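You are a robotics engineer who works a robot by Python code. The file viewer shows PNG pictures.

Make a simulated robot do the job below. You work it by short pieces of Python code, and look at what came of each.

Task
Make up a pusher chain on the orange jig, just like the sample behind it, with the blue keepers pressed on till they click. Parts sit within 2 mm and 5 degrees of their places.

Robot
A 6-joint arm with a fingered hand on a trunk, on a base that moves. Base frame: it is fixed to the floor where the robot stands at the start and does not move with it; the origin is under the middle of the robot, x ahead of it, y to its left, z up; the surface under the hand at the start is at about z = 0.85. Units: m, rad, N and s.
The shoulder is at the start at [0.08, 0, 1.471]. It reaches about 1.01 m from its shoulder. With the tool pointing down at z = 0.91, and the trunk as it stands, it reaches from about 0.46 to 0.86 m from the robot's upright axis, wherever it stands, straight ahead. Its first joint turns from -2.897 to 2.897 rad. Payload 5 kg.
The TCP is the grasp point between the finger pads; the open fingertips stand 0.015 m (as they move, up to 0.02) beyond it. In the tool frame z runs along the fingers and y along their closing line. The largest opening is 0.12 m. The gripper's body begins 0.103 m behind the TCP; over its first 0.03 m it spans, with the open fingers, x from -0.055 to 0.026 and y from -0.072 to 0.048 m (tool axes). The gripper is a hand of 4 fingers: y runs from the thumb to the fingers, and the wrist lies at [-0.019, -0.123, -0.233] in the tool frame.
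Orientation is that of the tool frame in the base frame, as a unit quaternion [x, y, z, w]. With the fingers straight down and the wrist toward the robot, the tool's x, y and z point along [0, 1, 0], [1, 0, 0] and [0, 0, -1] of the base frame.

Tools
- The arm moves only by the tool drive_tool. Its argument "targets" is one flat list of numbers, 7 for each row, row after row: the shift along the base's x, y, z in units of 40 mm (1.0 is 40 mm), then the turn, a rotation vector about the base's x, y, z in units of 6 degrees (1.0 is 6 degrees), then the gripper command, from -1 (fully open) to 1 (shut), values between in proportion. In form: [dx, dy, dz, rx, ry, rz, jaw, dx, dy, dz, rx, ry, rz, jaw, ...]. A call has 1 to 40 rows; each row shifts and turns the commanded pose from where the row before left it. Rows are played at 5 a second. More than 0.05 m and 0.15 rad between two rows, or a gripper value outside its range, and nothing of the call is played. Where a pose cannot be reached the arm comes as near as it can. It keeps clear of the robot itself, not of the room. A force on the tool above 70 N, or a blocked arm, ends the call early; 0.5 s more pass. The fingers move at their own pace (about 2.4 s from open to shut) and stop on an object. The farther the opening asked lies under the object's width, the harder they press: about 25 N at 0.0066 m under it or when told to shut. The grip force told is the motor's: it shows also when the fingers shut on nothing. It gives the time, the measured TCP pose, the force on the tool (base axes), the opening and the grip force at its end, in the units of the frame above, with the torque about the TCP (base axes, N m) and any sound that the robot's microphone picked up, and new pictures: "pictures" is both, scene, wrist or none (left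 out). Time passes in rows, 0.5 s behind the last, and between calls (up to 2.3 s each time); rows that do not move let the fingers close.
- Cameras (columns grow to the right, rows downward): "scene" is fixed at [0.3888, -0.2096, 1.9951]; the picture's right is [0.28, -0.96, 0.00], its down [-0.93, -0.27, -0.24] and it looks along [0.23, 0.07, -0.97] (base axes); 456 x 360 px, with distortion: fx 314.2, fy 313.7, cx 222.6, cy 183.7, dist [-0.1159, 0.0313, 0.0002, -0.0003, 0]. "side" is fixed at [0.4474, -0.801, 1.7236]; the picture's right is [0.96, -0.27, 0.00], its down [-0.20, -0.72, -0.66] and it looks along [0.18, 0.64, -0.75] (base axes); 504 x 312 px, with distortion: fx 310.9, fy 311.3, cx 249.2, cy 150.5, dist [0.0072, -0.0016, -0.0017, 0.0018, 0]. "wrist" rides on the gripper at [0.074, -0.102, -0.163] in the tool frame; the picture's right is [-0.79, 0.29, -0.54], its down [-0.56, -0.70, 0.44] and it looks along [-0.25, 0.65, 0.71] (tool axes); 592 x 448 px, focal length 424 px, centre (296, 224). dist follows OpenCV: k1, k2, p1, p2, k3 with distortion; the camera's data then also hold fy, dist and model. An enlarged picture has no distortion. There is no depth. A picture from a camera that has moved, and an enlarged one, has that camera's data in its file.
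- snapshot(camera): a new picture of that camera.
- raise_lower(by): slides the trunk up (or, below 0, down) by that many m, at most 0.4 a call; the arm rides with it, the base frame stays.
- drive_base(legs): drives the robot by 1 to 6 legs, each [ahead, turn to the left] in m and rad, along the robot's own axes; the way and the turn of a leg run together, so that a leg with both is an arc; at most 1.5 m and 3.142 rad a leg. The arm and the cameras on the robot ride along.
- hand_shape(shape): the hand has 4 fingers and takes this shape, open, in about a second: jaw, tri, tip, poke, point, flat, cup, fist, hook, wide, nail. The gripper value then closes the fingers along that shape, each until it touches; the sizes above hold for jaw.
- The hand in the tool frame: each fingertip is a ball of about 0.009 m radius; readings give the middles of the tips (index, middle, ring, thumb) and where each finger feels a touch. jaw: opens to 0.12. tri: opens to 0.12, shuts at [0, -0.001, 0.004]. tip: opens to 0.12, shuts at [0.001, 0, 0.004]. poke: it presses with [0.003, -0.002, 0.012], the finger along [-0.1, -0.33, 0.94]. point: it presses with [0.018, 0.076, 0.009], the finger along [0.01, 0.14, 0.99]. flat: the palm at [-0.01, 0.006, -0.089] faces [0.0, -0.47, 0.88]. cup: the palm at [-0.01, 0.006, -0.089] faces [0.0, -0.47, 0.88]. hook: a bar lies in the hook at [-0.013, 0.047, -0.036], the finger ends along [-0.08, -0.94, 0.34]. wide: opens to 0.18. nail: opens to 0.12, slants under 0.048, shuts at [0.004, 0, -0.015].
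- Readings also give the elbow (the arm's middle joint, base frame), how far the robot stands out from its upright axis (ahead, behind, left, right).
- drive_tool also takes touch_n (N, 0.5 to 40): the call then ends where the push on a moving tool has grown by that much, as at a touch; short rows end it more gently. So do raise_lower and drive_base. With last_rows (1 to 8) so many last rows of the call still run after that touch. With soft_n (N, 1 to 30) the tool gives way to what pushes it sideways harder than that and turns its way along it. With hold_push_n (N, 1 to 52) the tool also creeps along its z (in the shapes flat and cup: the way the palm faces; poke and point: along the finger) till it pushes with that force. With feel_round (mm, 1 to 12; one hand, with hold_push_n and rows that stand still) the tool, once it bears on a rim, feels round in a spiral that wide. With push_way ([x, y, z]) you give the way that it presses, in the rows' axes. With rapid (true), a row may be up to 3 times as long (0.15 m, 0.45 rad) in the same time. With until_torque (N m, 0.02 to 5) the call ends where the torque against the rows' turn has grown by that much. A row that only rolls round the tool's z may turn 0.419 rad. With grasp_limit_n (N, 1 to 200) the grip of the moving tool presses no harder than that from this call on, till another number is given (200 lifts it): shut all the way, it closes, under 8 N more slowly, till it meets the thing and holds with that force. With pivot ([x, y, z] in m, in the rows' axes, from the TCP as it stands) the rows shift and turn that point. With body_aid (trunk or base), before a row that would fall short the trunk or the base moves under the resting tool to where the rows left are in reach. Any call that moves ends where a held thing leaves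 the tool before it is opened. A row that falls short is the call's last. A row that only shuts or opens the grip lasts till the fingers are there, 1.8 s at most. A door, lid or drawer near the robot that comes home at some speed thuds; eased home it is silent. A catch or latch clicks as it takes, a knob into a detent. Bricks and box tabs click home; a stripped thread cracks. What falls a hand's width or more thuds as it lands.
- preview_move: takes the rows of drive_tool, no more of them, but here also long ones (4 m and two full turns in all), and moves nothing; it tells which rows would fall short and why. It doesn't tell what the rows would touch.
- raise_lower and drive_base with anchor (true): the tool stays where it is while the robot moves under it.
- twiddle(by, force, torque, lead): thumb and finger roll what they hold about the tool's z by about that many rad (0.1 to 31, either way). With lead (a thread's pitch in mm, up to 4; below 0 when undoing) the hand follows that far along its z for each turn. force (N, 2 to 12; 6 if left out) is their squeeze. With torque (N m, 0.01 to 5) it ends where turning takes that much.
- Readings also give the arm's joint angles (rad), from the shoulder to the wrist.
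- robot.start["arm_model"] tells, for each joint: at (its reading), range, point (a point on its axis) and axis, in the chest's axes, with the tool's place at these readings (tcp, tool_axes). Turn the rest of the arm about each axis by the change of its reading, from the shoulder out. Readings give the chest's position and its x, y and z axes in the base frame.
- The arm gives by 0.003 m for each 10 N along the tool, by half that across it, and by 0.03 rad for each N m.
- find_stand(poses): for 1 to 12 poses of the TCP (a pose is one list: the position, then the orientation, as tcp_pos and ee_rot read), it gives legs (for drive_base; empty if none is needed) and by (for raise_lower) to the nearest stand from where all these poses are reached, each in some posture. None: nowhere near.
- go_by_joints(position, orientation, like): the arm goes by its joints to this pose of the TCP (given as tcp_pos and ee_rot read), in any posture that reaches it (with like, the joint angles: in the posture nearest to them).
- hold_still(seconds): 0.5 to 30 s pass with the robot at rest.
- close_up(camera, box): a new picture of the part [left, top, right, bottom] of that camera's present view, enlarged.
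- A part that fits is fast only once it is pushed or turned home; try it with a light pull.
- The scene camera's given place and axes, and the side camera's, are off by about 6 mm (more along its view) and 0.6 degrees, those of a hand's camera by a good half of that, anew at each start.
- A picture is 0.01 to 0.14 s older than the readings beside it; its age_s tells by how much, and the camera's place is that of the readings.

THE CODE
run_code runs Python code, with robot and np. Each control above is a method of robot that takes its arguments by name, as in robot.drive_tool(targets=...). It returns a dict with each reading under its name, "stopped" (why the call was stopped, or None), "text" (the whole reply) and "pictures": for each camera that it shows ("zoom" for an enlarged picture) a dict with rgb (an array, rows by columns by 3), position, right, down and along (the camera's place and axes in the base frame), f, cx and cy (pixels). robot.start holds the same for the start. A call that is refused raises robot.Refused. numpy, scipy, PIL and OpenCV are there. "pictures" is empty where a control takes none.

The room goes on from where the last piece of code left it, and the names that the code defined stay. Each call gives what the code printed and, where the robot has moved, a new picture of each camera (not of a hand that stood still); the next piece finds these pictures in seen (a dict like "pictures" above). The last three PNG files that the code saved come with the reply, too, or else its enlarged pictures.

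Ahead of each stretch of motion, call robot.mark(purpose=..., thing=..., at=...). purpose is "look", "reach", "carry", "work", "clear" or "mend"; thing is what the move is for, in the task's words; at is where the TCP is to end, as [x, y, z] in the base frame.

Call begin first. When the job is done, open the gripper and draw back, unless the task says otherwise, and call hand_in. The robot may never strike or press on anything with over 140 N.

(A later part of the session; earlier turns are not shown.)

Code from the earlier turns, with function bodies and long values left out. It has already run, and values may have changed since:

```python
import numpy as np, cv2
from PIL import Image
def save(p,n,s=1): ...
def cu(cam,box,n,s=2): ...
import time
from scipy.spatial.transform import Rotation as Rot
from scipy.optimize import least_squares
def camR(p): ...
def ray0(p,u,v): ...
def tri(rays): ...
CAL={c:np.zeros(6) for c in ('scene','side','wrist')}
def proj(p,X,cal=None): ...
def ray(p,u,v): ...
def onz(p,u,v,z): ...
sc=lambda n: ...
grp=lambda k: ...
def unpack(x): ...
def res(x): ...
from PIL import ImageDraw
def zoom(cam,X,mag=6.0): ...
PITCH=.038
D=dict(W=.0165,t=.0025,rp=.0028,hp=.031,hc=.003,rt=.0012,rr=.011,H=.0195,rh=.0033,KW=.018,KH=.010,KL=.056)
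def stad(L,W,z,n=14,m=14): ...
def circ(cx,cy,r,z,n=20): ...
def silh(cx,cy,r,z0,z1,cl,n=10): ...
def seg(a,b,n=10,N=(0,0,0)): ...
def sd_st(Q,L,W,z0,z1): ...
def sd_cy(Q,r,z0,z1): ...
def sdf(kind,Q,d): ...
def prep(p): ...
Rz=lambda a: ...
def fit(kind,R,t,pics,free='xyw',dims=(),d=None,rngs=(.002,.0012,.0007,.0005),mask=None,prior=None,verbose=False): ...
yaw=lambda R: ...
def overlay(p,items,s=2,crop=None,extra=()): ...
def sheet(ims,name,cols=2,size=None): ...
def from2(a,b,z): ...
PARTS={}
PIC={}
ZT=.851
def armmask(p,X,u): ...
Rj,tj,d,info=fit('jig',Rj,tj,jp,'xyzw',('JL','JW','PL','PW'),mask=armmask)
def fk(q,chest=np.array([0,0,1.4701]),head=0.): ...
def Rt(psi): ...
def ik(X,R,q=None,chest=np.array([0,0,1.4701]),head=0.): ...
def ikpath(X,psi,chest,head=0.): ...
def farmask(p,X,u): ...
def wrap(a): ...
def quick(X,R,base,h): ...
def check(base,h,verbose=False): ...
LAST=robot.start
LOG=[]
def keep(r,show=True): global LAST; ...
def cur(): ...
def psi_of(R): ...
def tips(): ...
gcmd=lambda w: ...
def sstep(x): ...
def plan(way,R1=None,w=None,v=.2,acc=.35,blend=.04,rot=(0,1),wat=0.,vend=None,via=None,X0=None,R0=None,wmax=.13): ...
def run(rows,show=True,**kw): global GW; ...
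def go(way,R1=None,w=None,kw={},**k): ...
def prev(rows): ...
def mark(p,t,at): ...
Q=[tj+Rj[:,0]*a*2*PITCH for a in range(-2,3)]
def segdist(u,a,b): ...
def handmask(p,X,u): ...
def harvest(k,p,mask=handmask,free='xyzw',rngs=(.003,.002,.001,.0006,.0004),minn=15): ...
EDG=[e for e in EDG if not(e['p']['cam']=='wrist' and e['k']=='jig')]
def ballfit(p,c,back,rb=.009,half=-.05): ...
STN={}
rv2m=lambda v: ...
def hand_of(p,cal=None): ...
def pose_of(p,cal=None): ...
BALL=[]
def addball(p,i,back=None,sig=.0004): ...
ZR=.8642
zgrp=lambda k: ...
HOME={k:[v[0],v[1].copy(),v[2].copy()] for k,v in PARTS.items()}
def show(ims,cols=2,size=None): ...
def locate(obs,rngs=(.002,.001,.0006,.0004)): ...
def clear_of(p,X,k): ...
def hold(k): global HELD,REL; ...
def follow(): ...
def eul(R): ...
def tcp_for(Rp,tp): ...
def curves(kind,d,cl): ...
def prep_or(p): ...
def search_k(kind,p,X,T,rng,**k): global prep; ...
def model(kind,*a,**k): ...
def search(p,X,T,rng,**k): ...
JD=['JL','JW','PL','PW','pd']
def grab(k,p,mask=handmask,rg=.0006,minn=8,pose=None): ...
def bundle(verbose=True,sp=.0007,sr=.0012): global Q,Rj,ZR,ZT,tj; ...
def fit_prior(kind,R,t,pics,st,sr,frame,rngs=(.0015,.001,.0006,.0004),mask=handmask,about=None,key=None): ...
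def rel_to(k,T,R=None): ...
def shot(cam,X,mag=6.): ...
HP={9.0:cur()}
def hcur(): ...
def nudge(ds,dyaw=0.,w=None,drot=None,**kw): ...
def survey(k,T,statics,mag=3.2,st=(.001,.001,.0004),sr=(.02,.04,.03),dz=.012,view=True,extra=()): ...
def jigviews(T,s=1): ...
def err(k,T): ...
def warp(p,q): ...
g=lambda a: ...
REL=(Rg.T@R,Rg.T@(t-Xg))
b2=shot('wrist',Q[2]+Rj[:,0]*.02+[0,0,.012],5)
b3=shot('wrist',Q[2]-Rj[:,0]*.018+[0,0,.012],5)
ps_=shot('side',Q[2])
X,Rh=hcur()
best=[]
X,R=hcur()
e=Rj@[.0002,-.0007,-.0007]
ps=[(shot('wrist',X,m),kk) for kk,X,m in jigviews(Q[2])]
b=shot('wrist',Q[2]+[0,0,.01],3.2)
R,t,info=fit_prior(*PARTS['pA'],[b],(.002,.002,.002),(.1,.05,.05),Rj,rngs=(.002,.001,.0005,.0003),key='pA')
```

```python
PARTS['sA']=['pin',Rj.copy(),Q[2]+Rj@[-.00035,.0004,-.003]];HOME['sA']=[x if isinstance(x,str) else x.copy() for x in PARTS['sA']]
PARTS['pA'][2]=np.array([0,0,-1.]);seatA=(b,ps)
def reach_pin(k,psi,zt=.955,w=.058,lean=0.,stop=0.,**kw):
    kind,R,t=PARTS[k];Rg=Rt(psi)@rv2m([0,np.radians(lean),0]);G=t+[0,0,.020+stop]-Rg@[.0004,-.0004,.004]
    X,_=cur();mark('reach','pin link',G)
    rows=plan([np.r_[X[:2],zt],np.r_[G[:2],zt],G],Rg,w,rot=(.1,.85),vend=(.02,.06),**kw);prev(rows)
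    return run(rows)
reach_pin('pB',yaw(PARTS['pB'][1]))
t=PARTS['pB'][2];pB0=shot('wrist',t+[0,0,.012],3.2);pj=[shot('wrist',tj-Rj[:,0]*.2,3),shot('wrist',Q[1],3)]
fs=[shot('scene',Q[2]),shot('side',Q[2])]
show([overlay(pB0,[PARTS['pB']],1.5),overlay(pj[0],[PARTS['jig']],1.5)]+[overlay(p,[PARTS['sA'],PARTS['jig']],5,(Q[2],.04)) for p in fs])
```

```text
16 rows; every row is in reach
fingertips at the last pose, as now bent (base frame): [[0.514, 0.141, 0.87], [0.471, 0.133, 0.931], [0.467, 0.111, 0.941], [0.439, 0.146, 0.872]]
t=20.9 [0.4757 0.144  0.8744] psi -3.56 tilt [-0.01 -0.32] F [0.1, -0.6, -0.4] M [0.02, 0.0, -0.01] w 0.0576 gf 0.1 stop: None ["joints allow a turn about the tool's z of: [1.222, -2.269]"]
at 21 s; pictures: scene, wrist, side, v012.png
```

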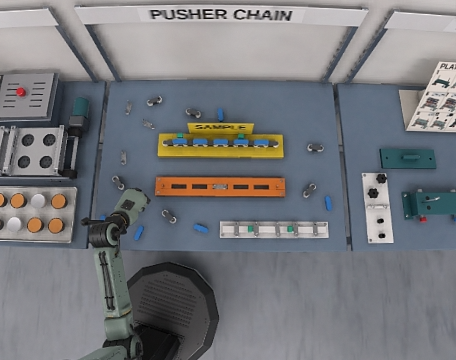

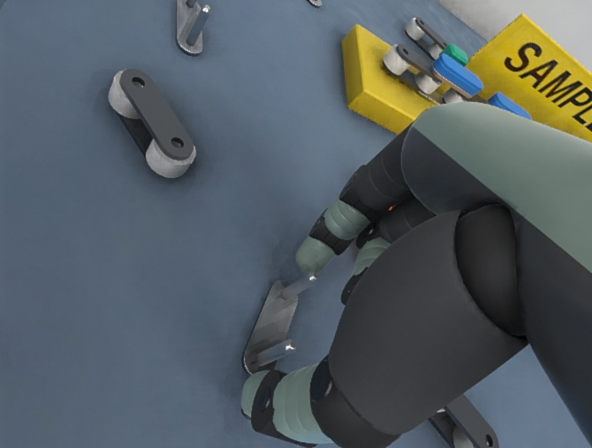

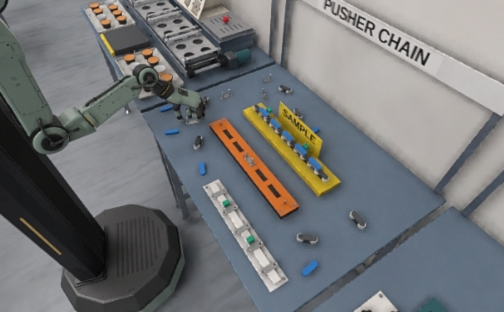

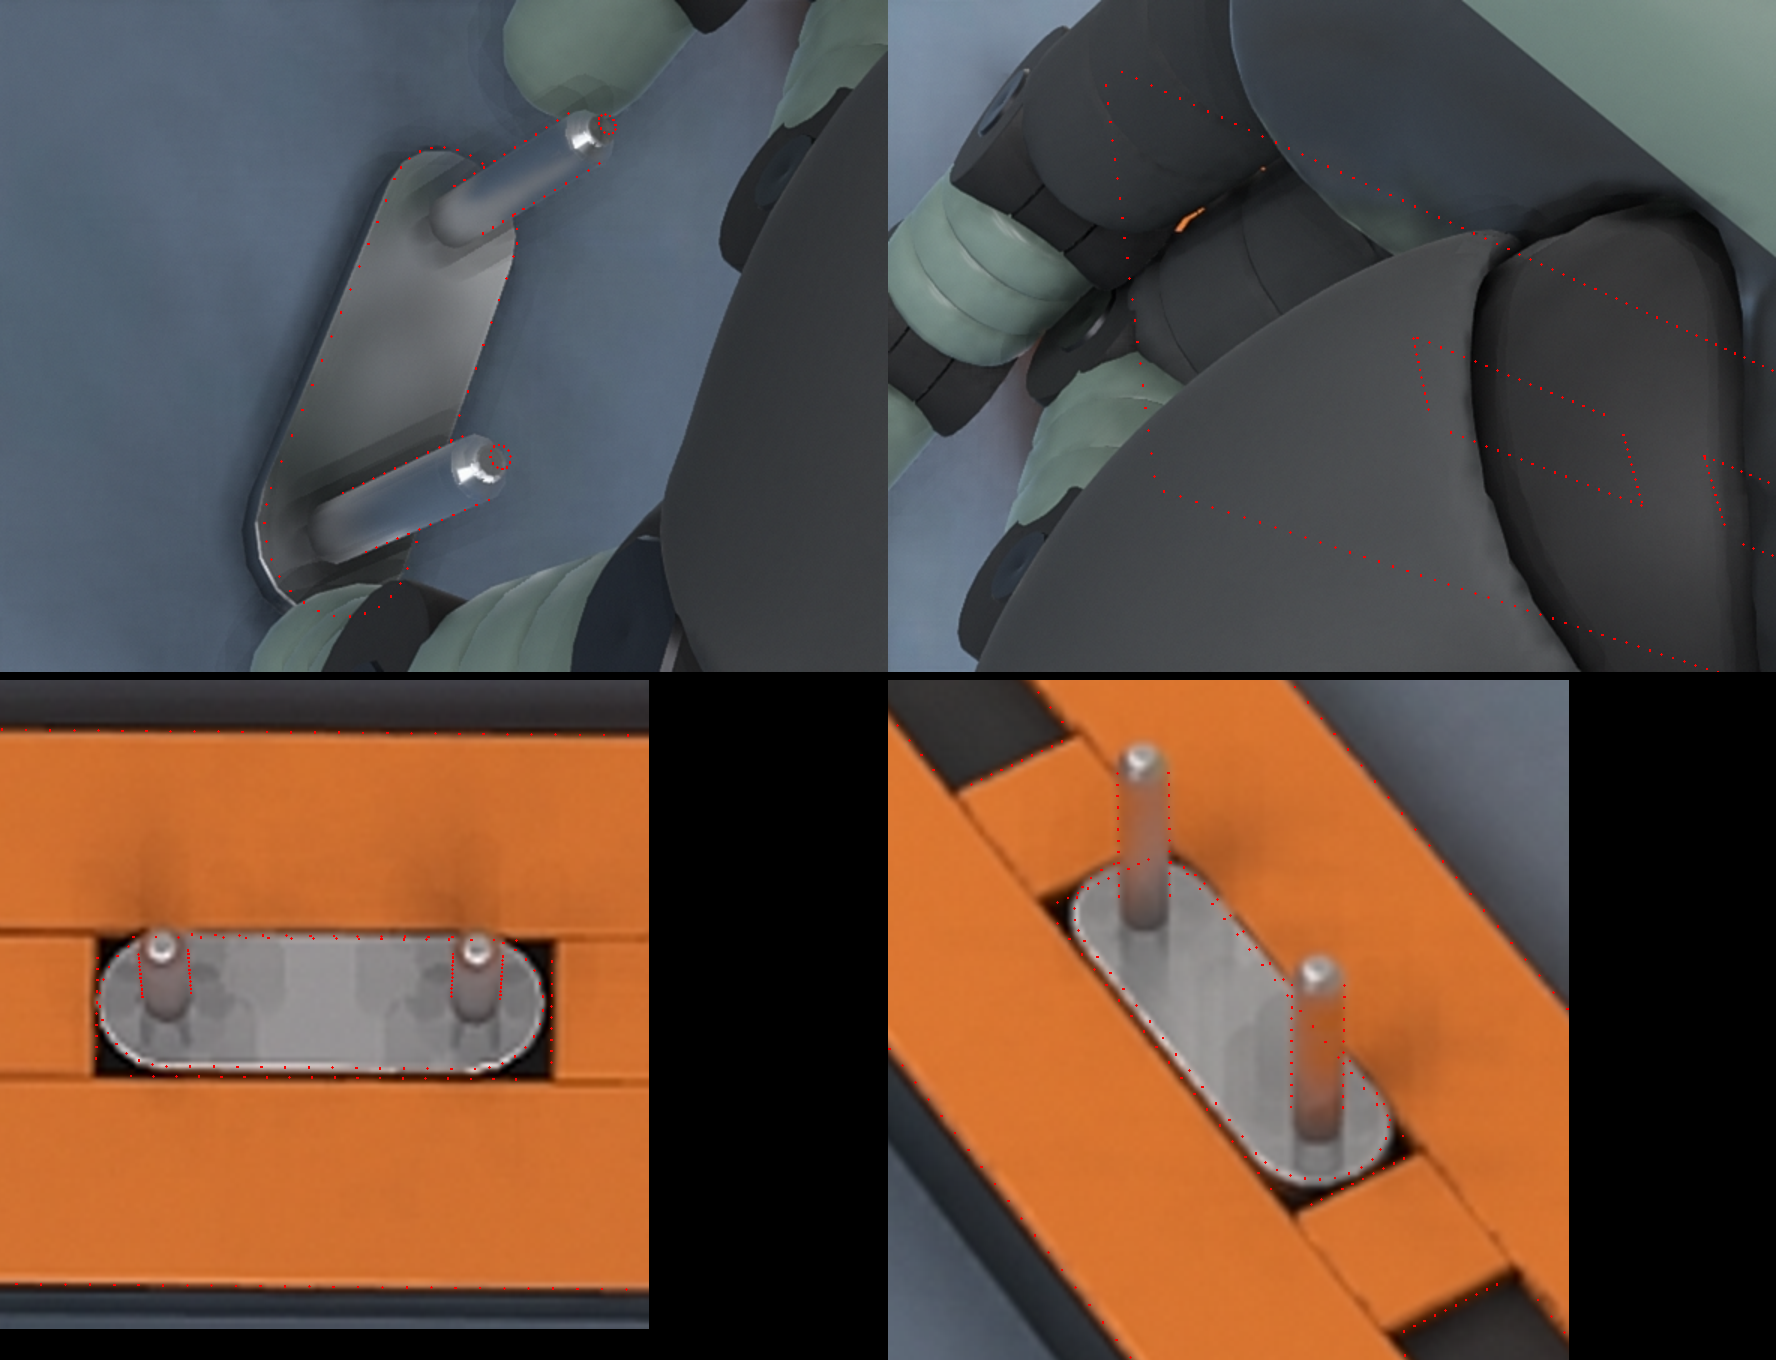

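```python
_curves2=curves
def curves(kind,d,cl):
    if kind=='pin':
        h=PITCH/2;C=[(*stad(PITCH+d['W']-.0002,d['W']-.0001,d['t']-.00025),'all')]
        for s in (h,-h): C+=[(*silh(s,0,d['rp'],.006,d['hp']-d['hc']-.001,cl,12),'all')]
        if np.linalg.norm(cl)<.5:
            for s in (h,-h): C+=[(*circ(s,0,d['rt'],d['hp'],12),'all')]
        return C
    return _curves2(kind,d,cl)
_sdf0=sdf
def sdf(kind,Q_,d):
    if kind=='pin': return np.minimum(sd_st(Q_,PITCH+d['W']-.0006,d['W']-.0006,0,d['t']-.0003),sd_cy(Q_,d['rp'],0,d['hp']-.001))
    return _sdf0(kind,Q_,d)
ZG={'tab':ZT,'rail':ZR,'jig':tj[2],'seat':tj[2]-.003}
zgrp=lambda k:'jig' if k=='jig' else 'seat' if k[0]=='s' else 'rail' if PARTS[k][0] in('top','dog') else 'tab'
ZREL=[]
def bundle(verbose=True,sp=.0006,sr=.001,nfev=6):
    global ZT,ZR,Rj,tj,Q
    ks=sorted({e['k'] for e in EDG});cl=sorted({e['p']['clock'] for e in EDG if e['p']['cam']=='wrist'}|{b[0]['clock'] for b in BALL});zn=list(ZG);nz=18+len(zn);n0=nz+len(JD);o=n0+6*len(cl)
    ci={c:6*i for i,c in enumerate(('scene','side','wrist'))}
    def calof(x,p):
        cal={p['cam']:x[ci[p['cam']]:ci[p['cam']]+6]}
        if p.get('clock') in cl: i=n0+6*cl.index(p['clock']);cal['stn']={p['clock']:x[i:i+6]}
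        return cal
    def idx(p,stn): return list(range(ci[p['cam']],ci[p['cam']]+6))+(list(range(n0+6*cl.index(p['clock']),n0+6+6*cl.index(p['clock']))) if stn else [])
    blocks=[]
    for e in EDG:
        i=o+3*ks.index(e['k']);iz=18+zn.index(zgrp(e['k']))
        def f(x,e=e,i=i,iz=iz):
            L=e['L'] if 'dL' not in e else e['L']+np.tensordot(x[nz:n0]-e['d0'],e['dL'],1)
            a=((proj(e['p'],L@rv2m([0,0,x[i+2]]).T+[x[i],x[i+1],x[iz]],calof(x,e['p']))-e['e'])*e['n']).sum(1)*e['w']
            return np.sign(a)*np.sqrt(np.log1p(a*a/2.25)*2.25)*min(1,np.sqrt(20/len(a)))
        blocks.append((f,idx(e['p'],e['p']['cam']=='wrist')+[i,i+1,i+2,iz]+(list(range(nz,n0)) if 'dL' in e else [])))
    for p,ff,u,s in BALL:
        def f(x,p=p,ff=ff,u=u,s=s):
            cal=calof(x,p);X,R=hand_of(p,cal);return (proj(p,X+R@ff,cal)-u)/s
        blocks.append((f,idx(p,True)))
    sg=np.r_[np.tile([.004,.004,.007,.007,.007,.007],2),np.array([.004,.004,.007,.007,.007,.007])*.55]
    blocks.append((lambda x:x[:18]/sg,list(range(18))))
    blocks.append((lambda x:x[n0:o]/np.tile([sp]*3+[sr]*3,len(cl)),list(range(n0,o))))
    blocks.append((lambda x:np.array([(x[18+zn.index(a)]-x[18+zn.index(b)]-v)/s for a,b,v,s in ZREL]+[0.]),list(range(18,nz))))
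    def rs(x): return np.concatenate([f(x) for f,_ in blocks])
    def jac(x):
        Js=[]
        for f,ii in blocks:
            r0=f(x);J=np.zeros((len(r0),len(x)))
            for i in ii: y=x.copy();y[i]+=1e-7;J[:,i]=(f(y)-r0)/1e-7
            Js.append(J)
        return np.vstack(Js)
    x0=np.concatenate([CAL['scene'],CAL['side'],CAL['wrist'],[ZG[a] for a in zn],[D[a] for a in JD]]+[STN.get(c,np.zeros(6)) for c in cl]+[np.r_[HOME[k][2][:2],np.radians(yaw(HOME[k][1]))] for k in ks])
    s=least_squares(rs,x0,jac,x_scale=.001,max_nfev=nfev);x=s.x
    for c in ci: CAL[c]=x[ci[c]:ci[c]+6].copy()
    for i,c in enumerate(cl): STN[c]=x[n0+6*i:n0+6+6*i].copy()
    ZG.update(zip(zn,x[18:nz]));ZT,ZR=ZG['tab'],ZG['rail'];D.update(zip(JD,x[nz:n0]))
    for i,k in enumerate(ks):
        R,t=Rz(x[o+3*i+2]),np.r_[x[o+3*i:o+3*i+2],ZG[zgrp(k)]]
        if np.linalg.norm(PARTS[k][2]-HOME[k][2])<.004: PARTS[k][1:]=R.copy(),t.copy()
        HOME[k][1:]=R,t
    Rj,tj=HOME['jig'][1:];Q=[tj+Rj[:,0]*a*2*PITCH for a in range(-2,3)]
    sd=np.sqrt(np.diag(np.linalg.inv(s.jac.T@s.jac)))
    if verbose:
        print('cost',round(2*s.cost,1),len(s.fun),{c:np.round(v*1e3,1) for c,v in CAL.items()},{a:round(float(b),5) for a,b in ZG.items()},'sd z',sd[18:nz],dict(zip(JD,np.round(x[nz:n0]*1e3,2).tolist())));print({c:np.round(STN[c]*1e3,1).tolist() for c in cl});print('jig',tj,yaw(Rj))
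def regrab(rg=.0006):
    for e in list(EDG):
        e['p'].pop('clear',None) if False else None
        m=e.get('mask',handmask if e['p']['cam']=='wrist' else None)
        grab(e['k'],e['p'],m,rg,pose=HOME[e['k']])
now=[(pB0,'pB')]+[(shot('wrist',PARTS[k][2]+[0,0,.012],m),k) for k,m in (('rA',3.5),('pC',5))]
print(locate(now,(.003,.002,.001,.0006)))
for p,k in now: grab(k,p,rg=.001)
for a in(-.19,-.11,-.04,.04,.11,.19):
    for c in('scene','side'): grab('jig',shot(c,tj+Rj[:,0]*a))
for p in fs: grab('sA',p)
grab('sA',seatA[0]);grab('jig',seatA[0])
for p,_ in seatA[1]: grab('jig',p)
for k in('rB','rC','rD','kE'):
    ps=[shot('scene',PARTS[k][2]),shot('side',PARTS[k][2])]
    R,t,d,info=fit(*PARTS[k],ps[:1] if k in('kE','rD') else ps,'xyw');print(k,t-PARTS[k][2],yaw(R),info['inl']);PARTS[k][1:]=R,t;HOME[k][1:]=R.copy(),t.copy();PIC[k]=ps
    if k in('rB','rC'): [grab(k,p) for p in ps]
t_=time.time();bundle(False);regrab();bundle();print(time.time()-t_)
print(rel_to('sA',Q[2]))
```

```text
(array([ 0.38, -0.29,  0.56,  0.42,  2.75, -0.08]), 325, 0.68)
rB [-0.     -0.0001  0.    ] -114.02713689429916 0.9113924050632911
rC [0.0001 0.0001 0.    ] -51.063058144712905 0.8422818791946308
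rD [-0.  0.  0.] -92.57203059828828 0.869281045751634
kE [-0.0001 -0.0002  0.    ] -2.2958703588739695 0.8181818181818182
cost 1010.4 12744 {'scene': array([ -2.6,   6.2,  -4.7,   2.1,   0.1, -12.9]), 'side': array([ 0. ,  0.3,  6.2, -0.6,  1.8,  3.2]), 'wrist': array([-2.4, -0.1,  2.9, -0.2,  2.6, -4.2])} {'tab': 0.85046, 'rail': 0.86324, 'jig': 0.87357, 'seat': 0.8705} sd z [0.0005 0.0005 0.0005 0.0005] {'JL': 478.6, 'JW': 69.78, 'PL': 56.18, 'PW': 18.2, 'pd': 2.59}
{0.0: [0.3, -0.4, 0.3, -0.1, -0.4, -0.2], 4.2: [-0.2, -0.1, 0.5, -0.0, 0.3, -0.3], 6.8: [0.5, -0.1, 0.7, -0.3, -0.0, 0.6], 9.0: [0.1, 0.2, -1.4, -0.2, 0.2, -1.4], 17.3: [-0.6, 0.8, -0.2, -0.6, -0.1, 0.8], 20.9: [0.3, -0.3, 0.3, 0.4, 1.2, 0.5]}
jig [ 0.6368 -0.1258  0.8736] -73.55459495905716
6.129455089569092
off mm (along, across, up) [-0.33  0.4  -3.07] yaw 0.06 roll/pitch [0. 0.]
at 21 s; pictures: 254_zoom.png, 255_zoom.png, 256_zoom.png
```

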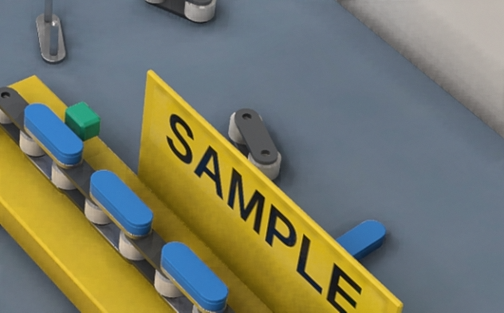

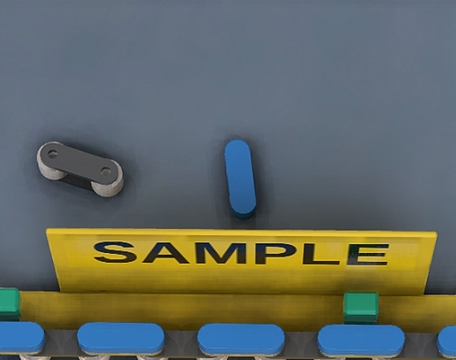

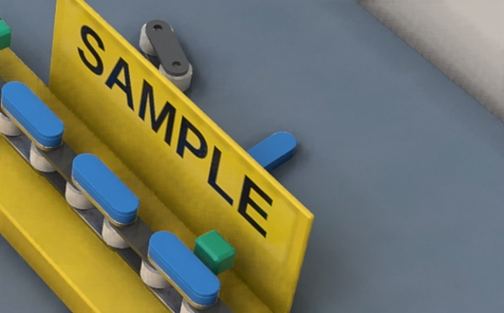

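```python
CMD=[np.zeros(3),np.eye(3)];HIST=[]
_run0=run
def run(rows,show=True,**kw):
    r=_run0(rows,show,**kw)
    for w in np.array(rows,float): CMD[0]=CMD[0]+w[:3]*.04;CMD[1]=rv2m(w[3:6]*np.radians(6))@CMD[1]
    HIST.append((LAST['clock'],CMD[0].copy(),CMD[1].copy(),r['stopped']));return r
HIST.append((LAST['clock'],CMD[0].copy(),CMD[1].copy(),None))
def in_tool(k):
    X,R=hcur();_,Rp,tp=PARTS[k];return R.T@(tp-X),(yaw(Rp)-psi_of(R)+90)%180-90
R,t,info=fit_prior(*PARTS['pB'],[pB0],(.002,.002,.0001),(.001,.001,.05),np.eye(3));PARTS['pB'][1:]=R,t
l,dy=in_tool('pB');print(l,dy,info)
X,Rh=hcur();e=Rh@(l-[.0003,-.0006,.0185]);print(e)
nudge([e*[1,1,.5],e*[0,0,.5]],dy)
pB1=shot('wrist',t+[0,0,.012],3.6);now=[(pB1,'pB')]+[(shot('wrist',PARTS[k][2]+[0,0,.012],m),k) for k,m in (('rA',3.5),)]
print(locate(now));print(in_tool('pB'))
show([overlay(pB1,[PARTS['pB']],1.5)])
```

```text
[ 0.0006 -0.0001  0.0239] -0.20516722759167294 {'dt': array([-0.01,  0.01,  0.05]), 'dr': array([ 0.  , -0.04, -0.06]), 'n': [95], 'inl': 0.83}
[ 0.0005  0.0003 -0.0054]
t=21.7 [0.4768 0.1437 0.8694] psi -3.56 tilt [ 0.07 -0.25] F [0.7, 0.8, -0.4] M [0.01, 0.03, 0.0] w 0.0576 gf 0.2 stop: None ["joints allow a turn about the tool's z of: [1.222, -2.269]"]
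(array([ 0.47, -0.08, -0.24,  0.65,  1.01,  0.01]), 256, 0.76)
(array([ 0.0004, -0.0009,  0.019 ]), np.float64(-0.20397313335014644))
at 22 s; pictures: scene, wrist, side, v013.png
```

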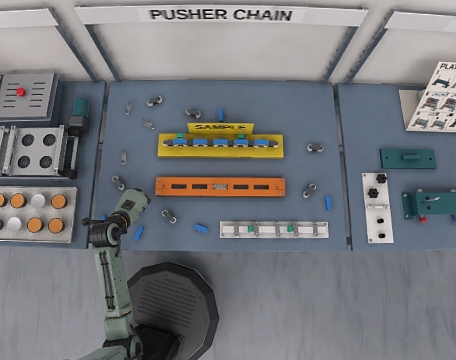

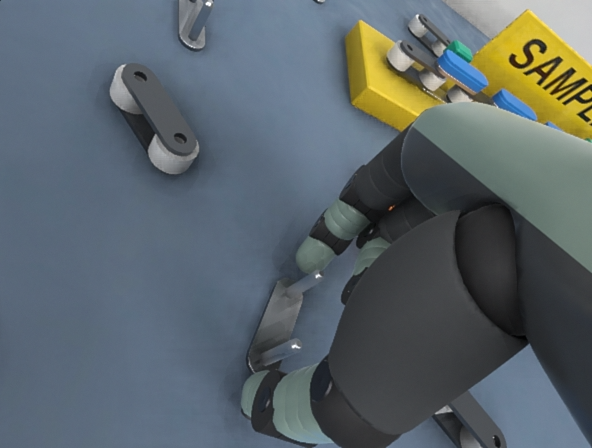

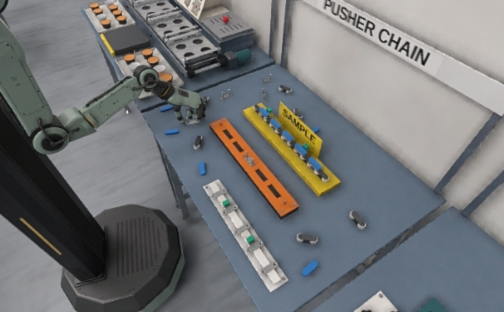

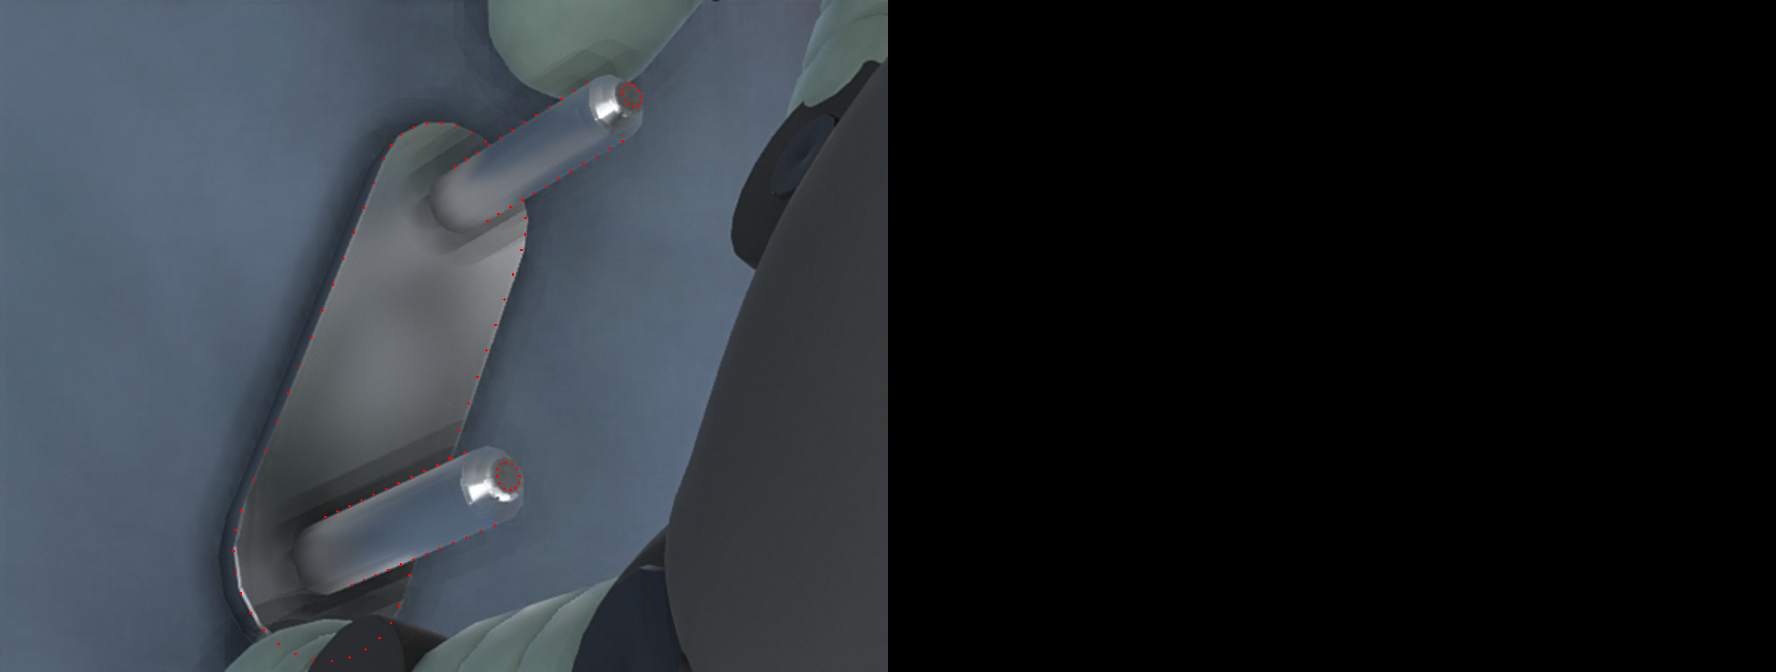

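```python
def profile(cam='side',mag=6):
    X,R=hcur();p=shot(cam,X+[0,0,.025],mag);ims=overlay(p,[],3.5);dr=ImageDraw.Draw(ims)
    for y in np.arange(-.07,.071,.01):
        u=proj(p,np.array([X+R@[0,y,z] for z in(.02,-.06)]))*3.5;dr.line(list(u.ravel()),fill=(255,255,0) if abs(y)<1e-6 else (255,80,80));dr.text(tuple(u[0]),'%d'%round(y*1e3),fill=(255,255,0))
    for z in np.arange(-.06,.021,.01):
        u=proj(p,np.array([X+R@[0,y,z] for y in(-.07,.07)]))*3.5;dr.line(list(u.ravel()),fill=(255,255,0) if abs(z)<1e-6 else (255,80,80));dr.text(tuple(u[1]),'%d'%round(z*1e3),fill=(255,255,0))
    u=proj(p,X+[0,0,.02])*3.5;return ims.crop([int(u[0]-450),int(u[1]-330),int(u[0]+450),int(u[1]+330)])
i1=profile()
run([[0,0,0,0,0,0,1]],grasp_limit_n=7.9);print(LAST['fingertips'])
i2=profile();show([i1,i2])
pB2=shot('wrist',PARTS['pB'][2]+[0,0,.012],3.6);print(locate([(shot('wrist',PARTS['rA'][2]+[0,0,.012],3.5),'rA')]))
print({c:(HP[c][0]+STN[c][:3]).round(5).tolist() for c in list(HP)[-2:]})
im=np.dstack([g(warp(pB1,pB2)),g(pB2['rgb']),g(pB2['rgb'])]);show([Image.fromarray(im).resize((1184,896),Image.BICUBIC)],1)
```

```text
t=23.4 [0.4769 0.1437 0.8694] psi -3.56 tilt [ 0.07 -0.25] F [0.5, 0.1, 0.2] M [0.01, -0.03, -0.02] w 0.0397 gf 7.9 stop: None ['mean force: [-0.02, 0.07, 0.19]', 'touch: [[0.0007, 0.0212, 0.0046], -, -, [0.0001, -0.0226, 0.003]]', "joints allow a turn about the tool's z of: [1.222, -2.269]"]
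[[0.0004, 0.0279, 0.0049], [-0.0104, -0.0051, -0.0643], [-0.0329, -0.0077, -0.0714], [0.0004, -0.0315, 0.0029]]
(array([ 0.2 , -0.07,  0.18,  0.08,  0.71, -0.15]), 153, 0.73)
{21.7: [0.47728, 0.14405, 0.86953], 23.4: [0.47713, 0.14407, 0.86996]}
at 23 s; pictures: scene, wrist, side, v014.png, v015.png
```

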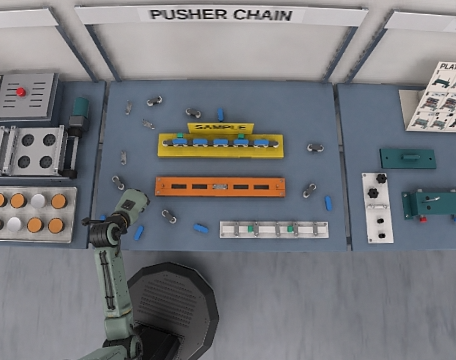

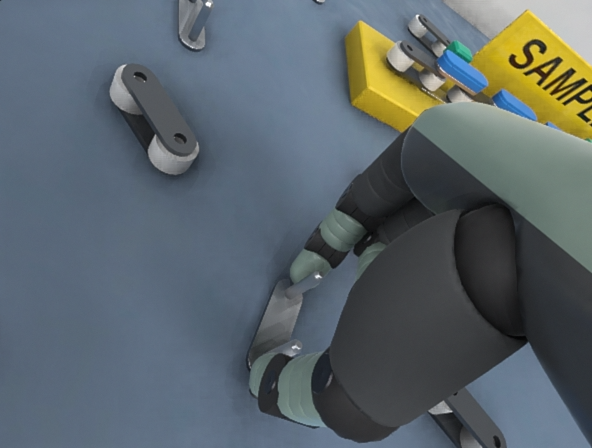

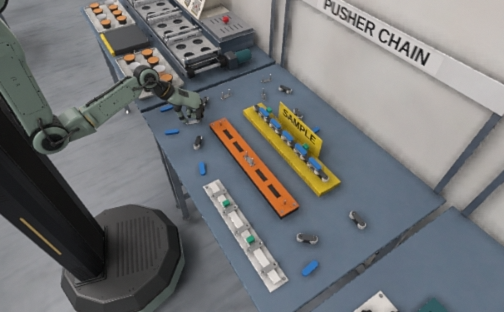

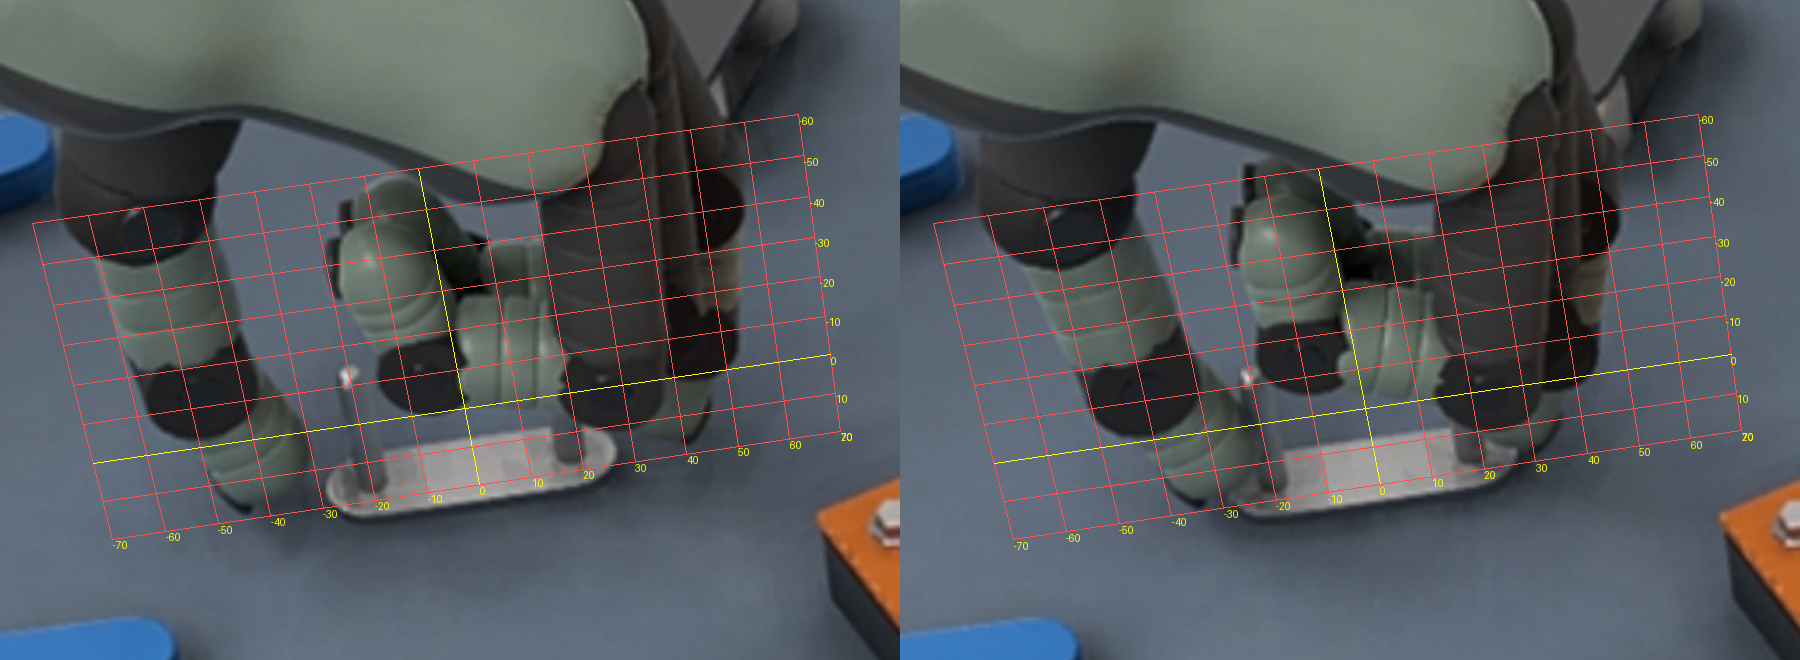

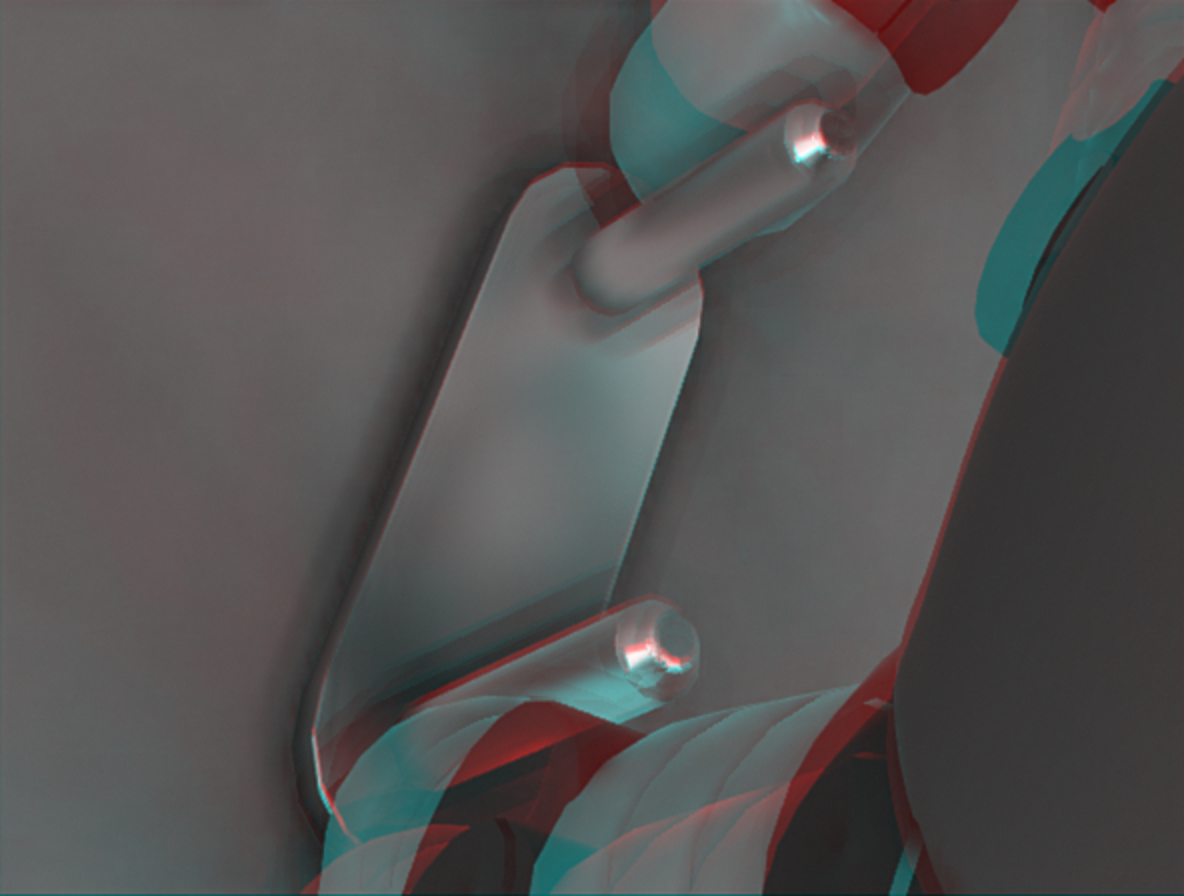

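```python
STN[23.4]=STN[21.7]+np.r_[HP[21.7][0]-HP[23.4][0],Rot.from_matrix(HP[21.7][1]@HP[23.4][1].T).as_rotvec()]
R,t,info=fit_prior(*PARTS['pB'],[pB2],(.001,.001,.0001),(.01,.01,.03),np.eye(3));PARTS['pB'][1:]=R,t;print(info);hold('pB');print(REL[1])
def cmd_pose():
    """estimate of the commanded pose: the rows since the last stop, tied to the measured poses"""
    ds=[];rs=[]
    for ck,c,Rc,stp in HIST[::-1][:8]:
        if ck in HP:
            X,R=HP[ck];s=STN.get(ck,np.zeros(6));X=X+s[:3];R=rv2m(s[3:])@R
        else:
            l=[l for l in LOG if l['clock']==ck][-1];X=np.array(l['tcp_pos']);R=Rot.from_quat(l['ee_rot']).as_matrix()
        ds.append(X+CMD[0]-c);rs.append(CMD[1]@Rc.T@R)
        if stp: break
    return np.mean(ds,0),Rot.from_matrix(np.array(rs)).mean().as_matrix()
def carry(k,T,up,zt,thing,Rp=None,flat=True,v=.18,rot=(.15,.8),**kw):
    Rp=Rj if Rp is None else Rp
    X0,R0_=cmd_pose()
    cands=[tcp_for(r,T+[0,0,up]) for r in (Rp,Rp@Rz(np.pi))]
    Xh,Rh=min(cands,key=lambda a:abs(wrap(psi_of(a[1])-kw.get('psi',-74))));kw.pop('psi',0)
    mark('carry',thing,Xh-[0,0,up])
    rows=plan([np.r_[X0[:2],zt],np.r_[Xh[:2],zt],Xh],Rh,rot=rot,vend=(.012,.05),X0=X0,R0=R0_,v=v,**kw);prev(rows);return run(rows)
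carry('pB',Q[1],.005,.945,'pin link')
b,ps=survey('pB',Q[1],jigviews(Q[1]),st=(.0005,.0005,.0001),sr=(.01,.03,.02),view=False)
s_=shot('side',Q[1]);show([overlay(b,[PARTS['pB'],PARTS['jig']],1.5),overlay(s_,[PARTS['pB'],PARTS['jig']],5,(Q[1],.045))])
```

```text
{'dt': array([-0.45, -0.11,  0.01]), 'dr': array([-0.16, -0.26,  0.17]), 'n': [82], 'inl': 0.78}
[ 0.0003 -0.0014  0.019 ]
16 rows; every row is in reach
fingertips at the last pose, as now bent (base frame): [[0.623, -0.081, 0.893], [0.603, -0.053, 0.962], [0.581, -0.057, 0.97], [0.607, -0.025, 0.895]]
t=27.1 [ 0.6161 -0.0556  0.8964] psi -73.79 tilt [ 0.47 -0.05] F [-0.5, 0.3, 0.1] M [-0.02, 0.01, -0.03] w 0.0402 gf 8.4 stop: None ['touch: [[-0.0001, 0.0209, 0.005], -, -, [0.0005, -0.0234, 0.0029]]', "joints allow a turn about the tool's z of: [0.698, -4.189]"]
hand (array([-0.53, -0.51,  0.8 , -0.54, -0.2 ,  1.59]), 212, 0.89) part {'dt': array([ 0.15,  0.26, -0.02]), 'dr': array([0.9 , 0.3 , 0.56]), 'n': [86], 'inl': 0.91}
pB off mm (along, across, up) [0.81 0.26 5.04] yaw -0.71 roll/pitch [0.17 1.13]
at 27 s; pictures: scene, wrist, side, v016.png
```

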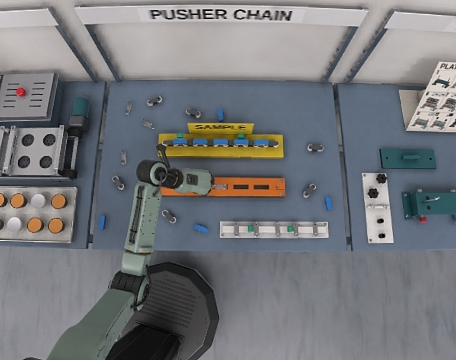

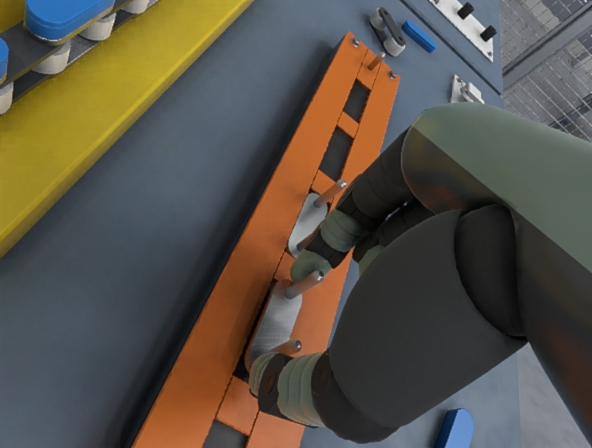

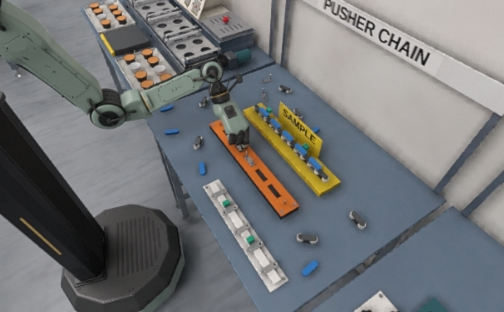

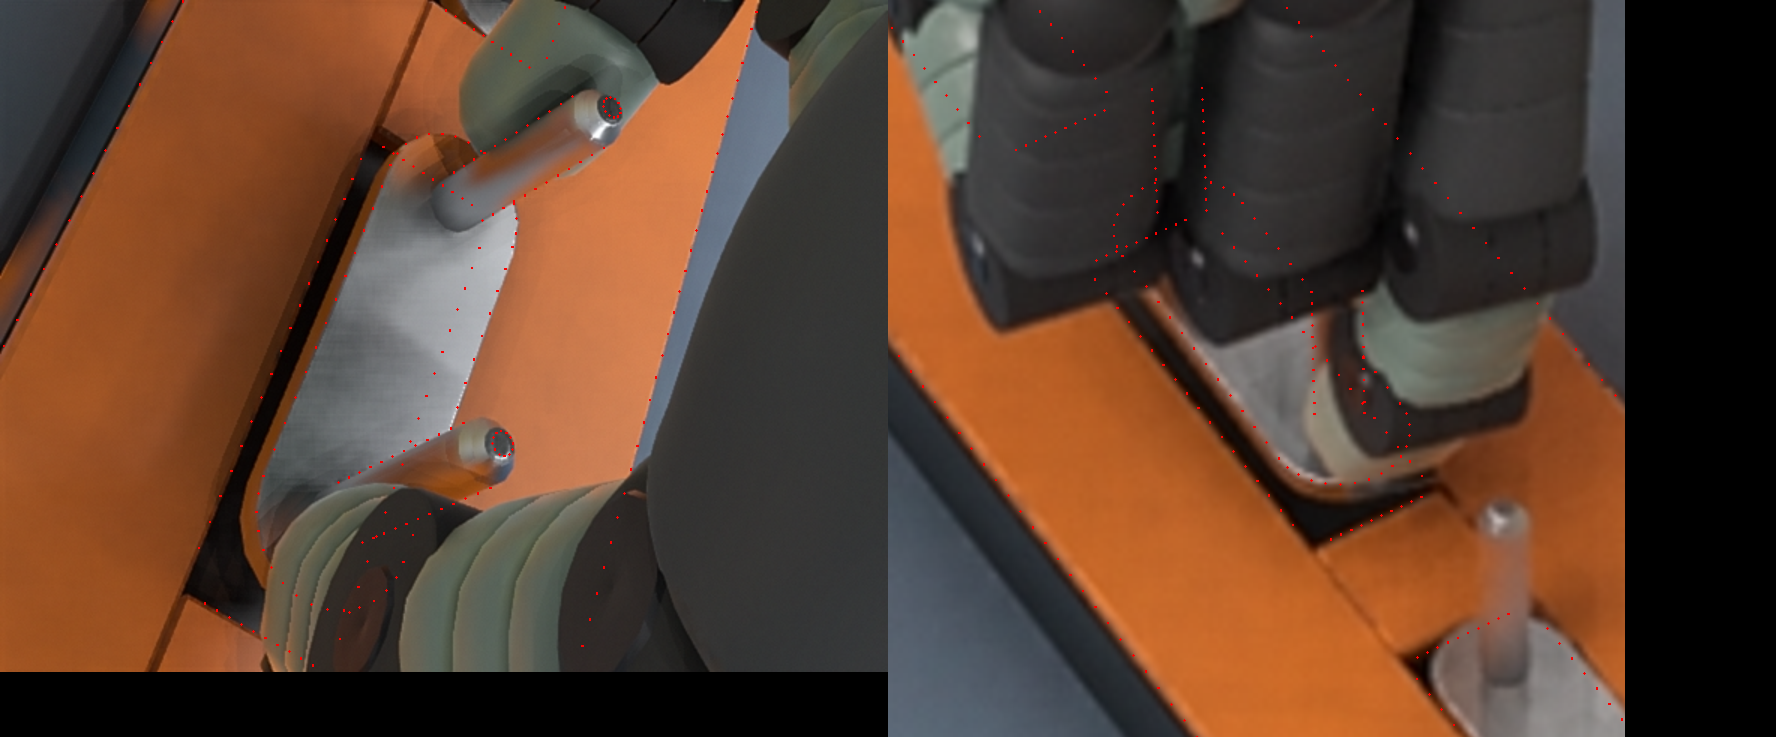

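```python
def stereo(k,T,b,s_,apply=True):
    kind,R,t=PARTS[k]
    def m(p,X,u):
        if p['cam']=='wrist': return handmask(p,X,u)
        l=(X-t)@Rj;return (l[:,1]<-.003)&(l[:,0]>-.008)&(l[:,2]<.0045)
    X,Rh=hcur();R2,t2,info=fit_prior(kind,R,t,[b,s_],(.001,.001,.0005),(.01,.03,.02),Rh,about=X,mask=m,rngs=(.0006,.0004,.0003))
    old=PARTS[k][1:];PARTS[k][1:]=R2,t2;print('stereo',info,rel_to(k,T))
    if apply: hold(k)
    else: PARTS[k][1:]=old
stereo('pB',Q[1],b,s_)
e,dy=err('pB',Q[1])
nudge([[e[0],e[1],(e[2]+.0012)/2],[0,0,(e[2]+.0012)/2]],dy,drot=np.array([0,0,dy])-Rj[:,1]*.6*eul(PARTS['pB'][1])[1]*np.sign(PARTS['pB'][1][:,0]@Rj[:,0]))
b,ps=survey('pB',Q[1],jigviews(Q[1]),st=(.0005,.0005,.0001),sr=(.01,.03,.02),view=False)
s_=shot('side',Q[1]);stereo('pB',Q[1],b,s_);show([overlay(b,[PARTS['pB'],PARTS['jig']],1.5),overlay(s_,[PARTS['pB'],PARTS['jig']],5,(Q[1],.045))])
```

```text
stereo {'dt': array([-0.1 ,  0.15,  0.23]), 'dr': array([ 0.04, -0.04, -0.02]), 'n': [86, 16], 'inl': 0.84} off mm (along, across, up) [0.94 0.15 4.81] yaw -0.69 roll/pitch [0.14 1.17]
t=27.7 [ 0.6152 -0.0551  0.8943] psi -72.87 tilt [-0.29 -0.39] F [-0.6, 0.6, -0.1] M [-0.02, -0.03, -0.02] w 0.0402 gf 8.0 stop: None ['touch: [[-0.0004, 0.0218, 0.0052], -, -, [0.001, -0.023, 0.0033]]', "joints allow a turn about the tool's z of: [0.873, -4.189]"]
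hand (array([-0.73,  0.22,  0.22, -0.85, -0.23,  0.37]), 204, 0.89) part {'dt': array([ 0.01, -0.03, -0.05]), 'dr': array([-0.12,  0.07, -0.03]), 'n': [85], 'inl': 0.91}
pB off mm (along, across, up) [-0.19 -0.59  1.58] yaw 0.15 roll/pitch [0.29 0.28]
stereo {'dt': array([-0.11,  0.15,  0.24]), 'dr': array([-0.02, -0.05, -0.05]), 'n': [84, 15], 'inl': 0.89} off mm (along, across, up) [-0.03 -0.72  1.35] yaw 0.20 roll/pitch [0.23 0.26]
at 28 s; pictures: scene, wrist, side, v017.png
```

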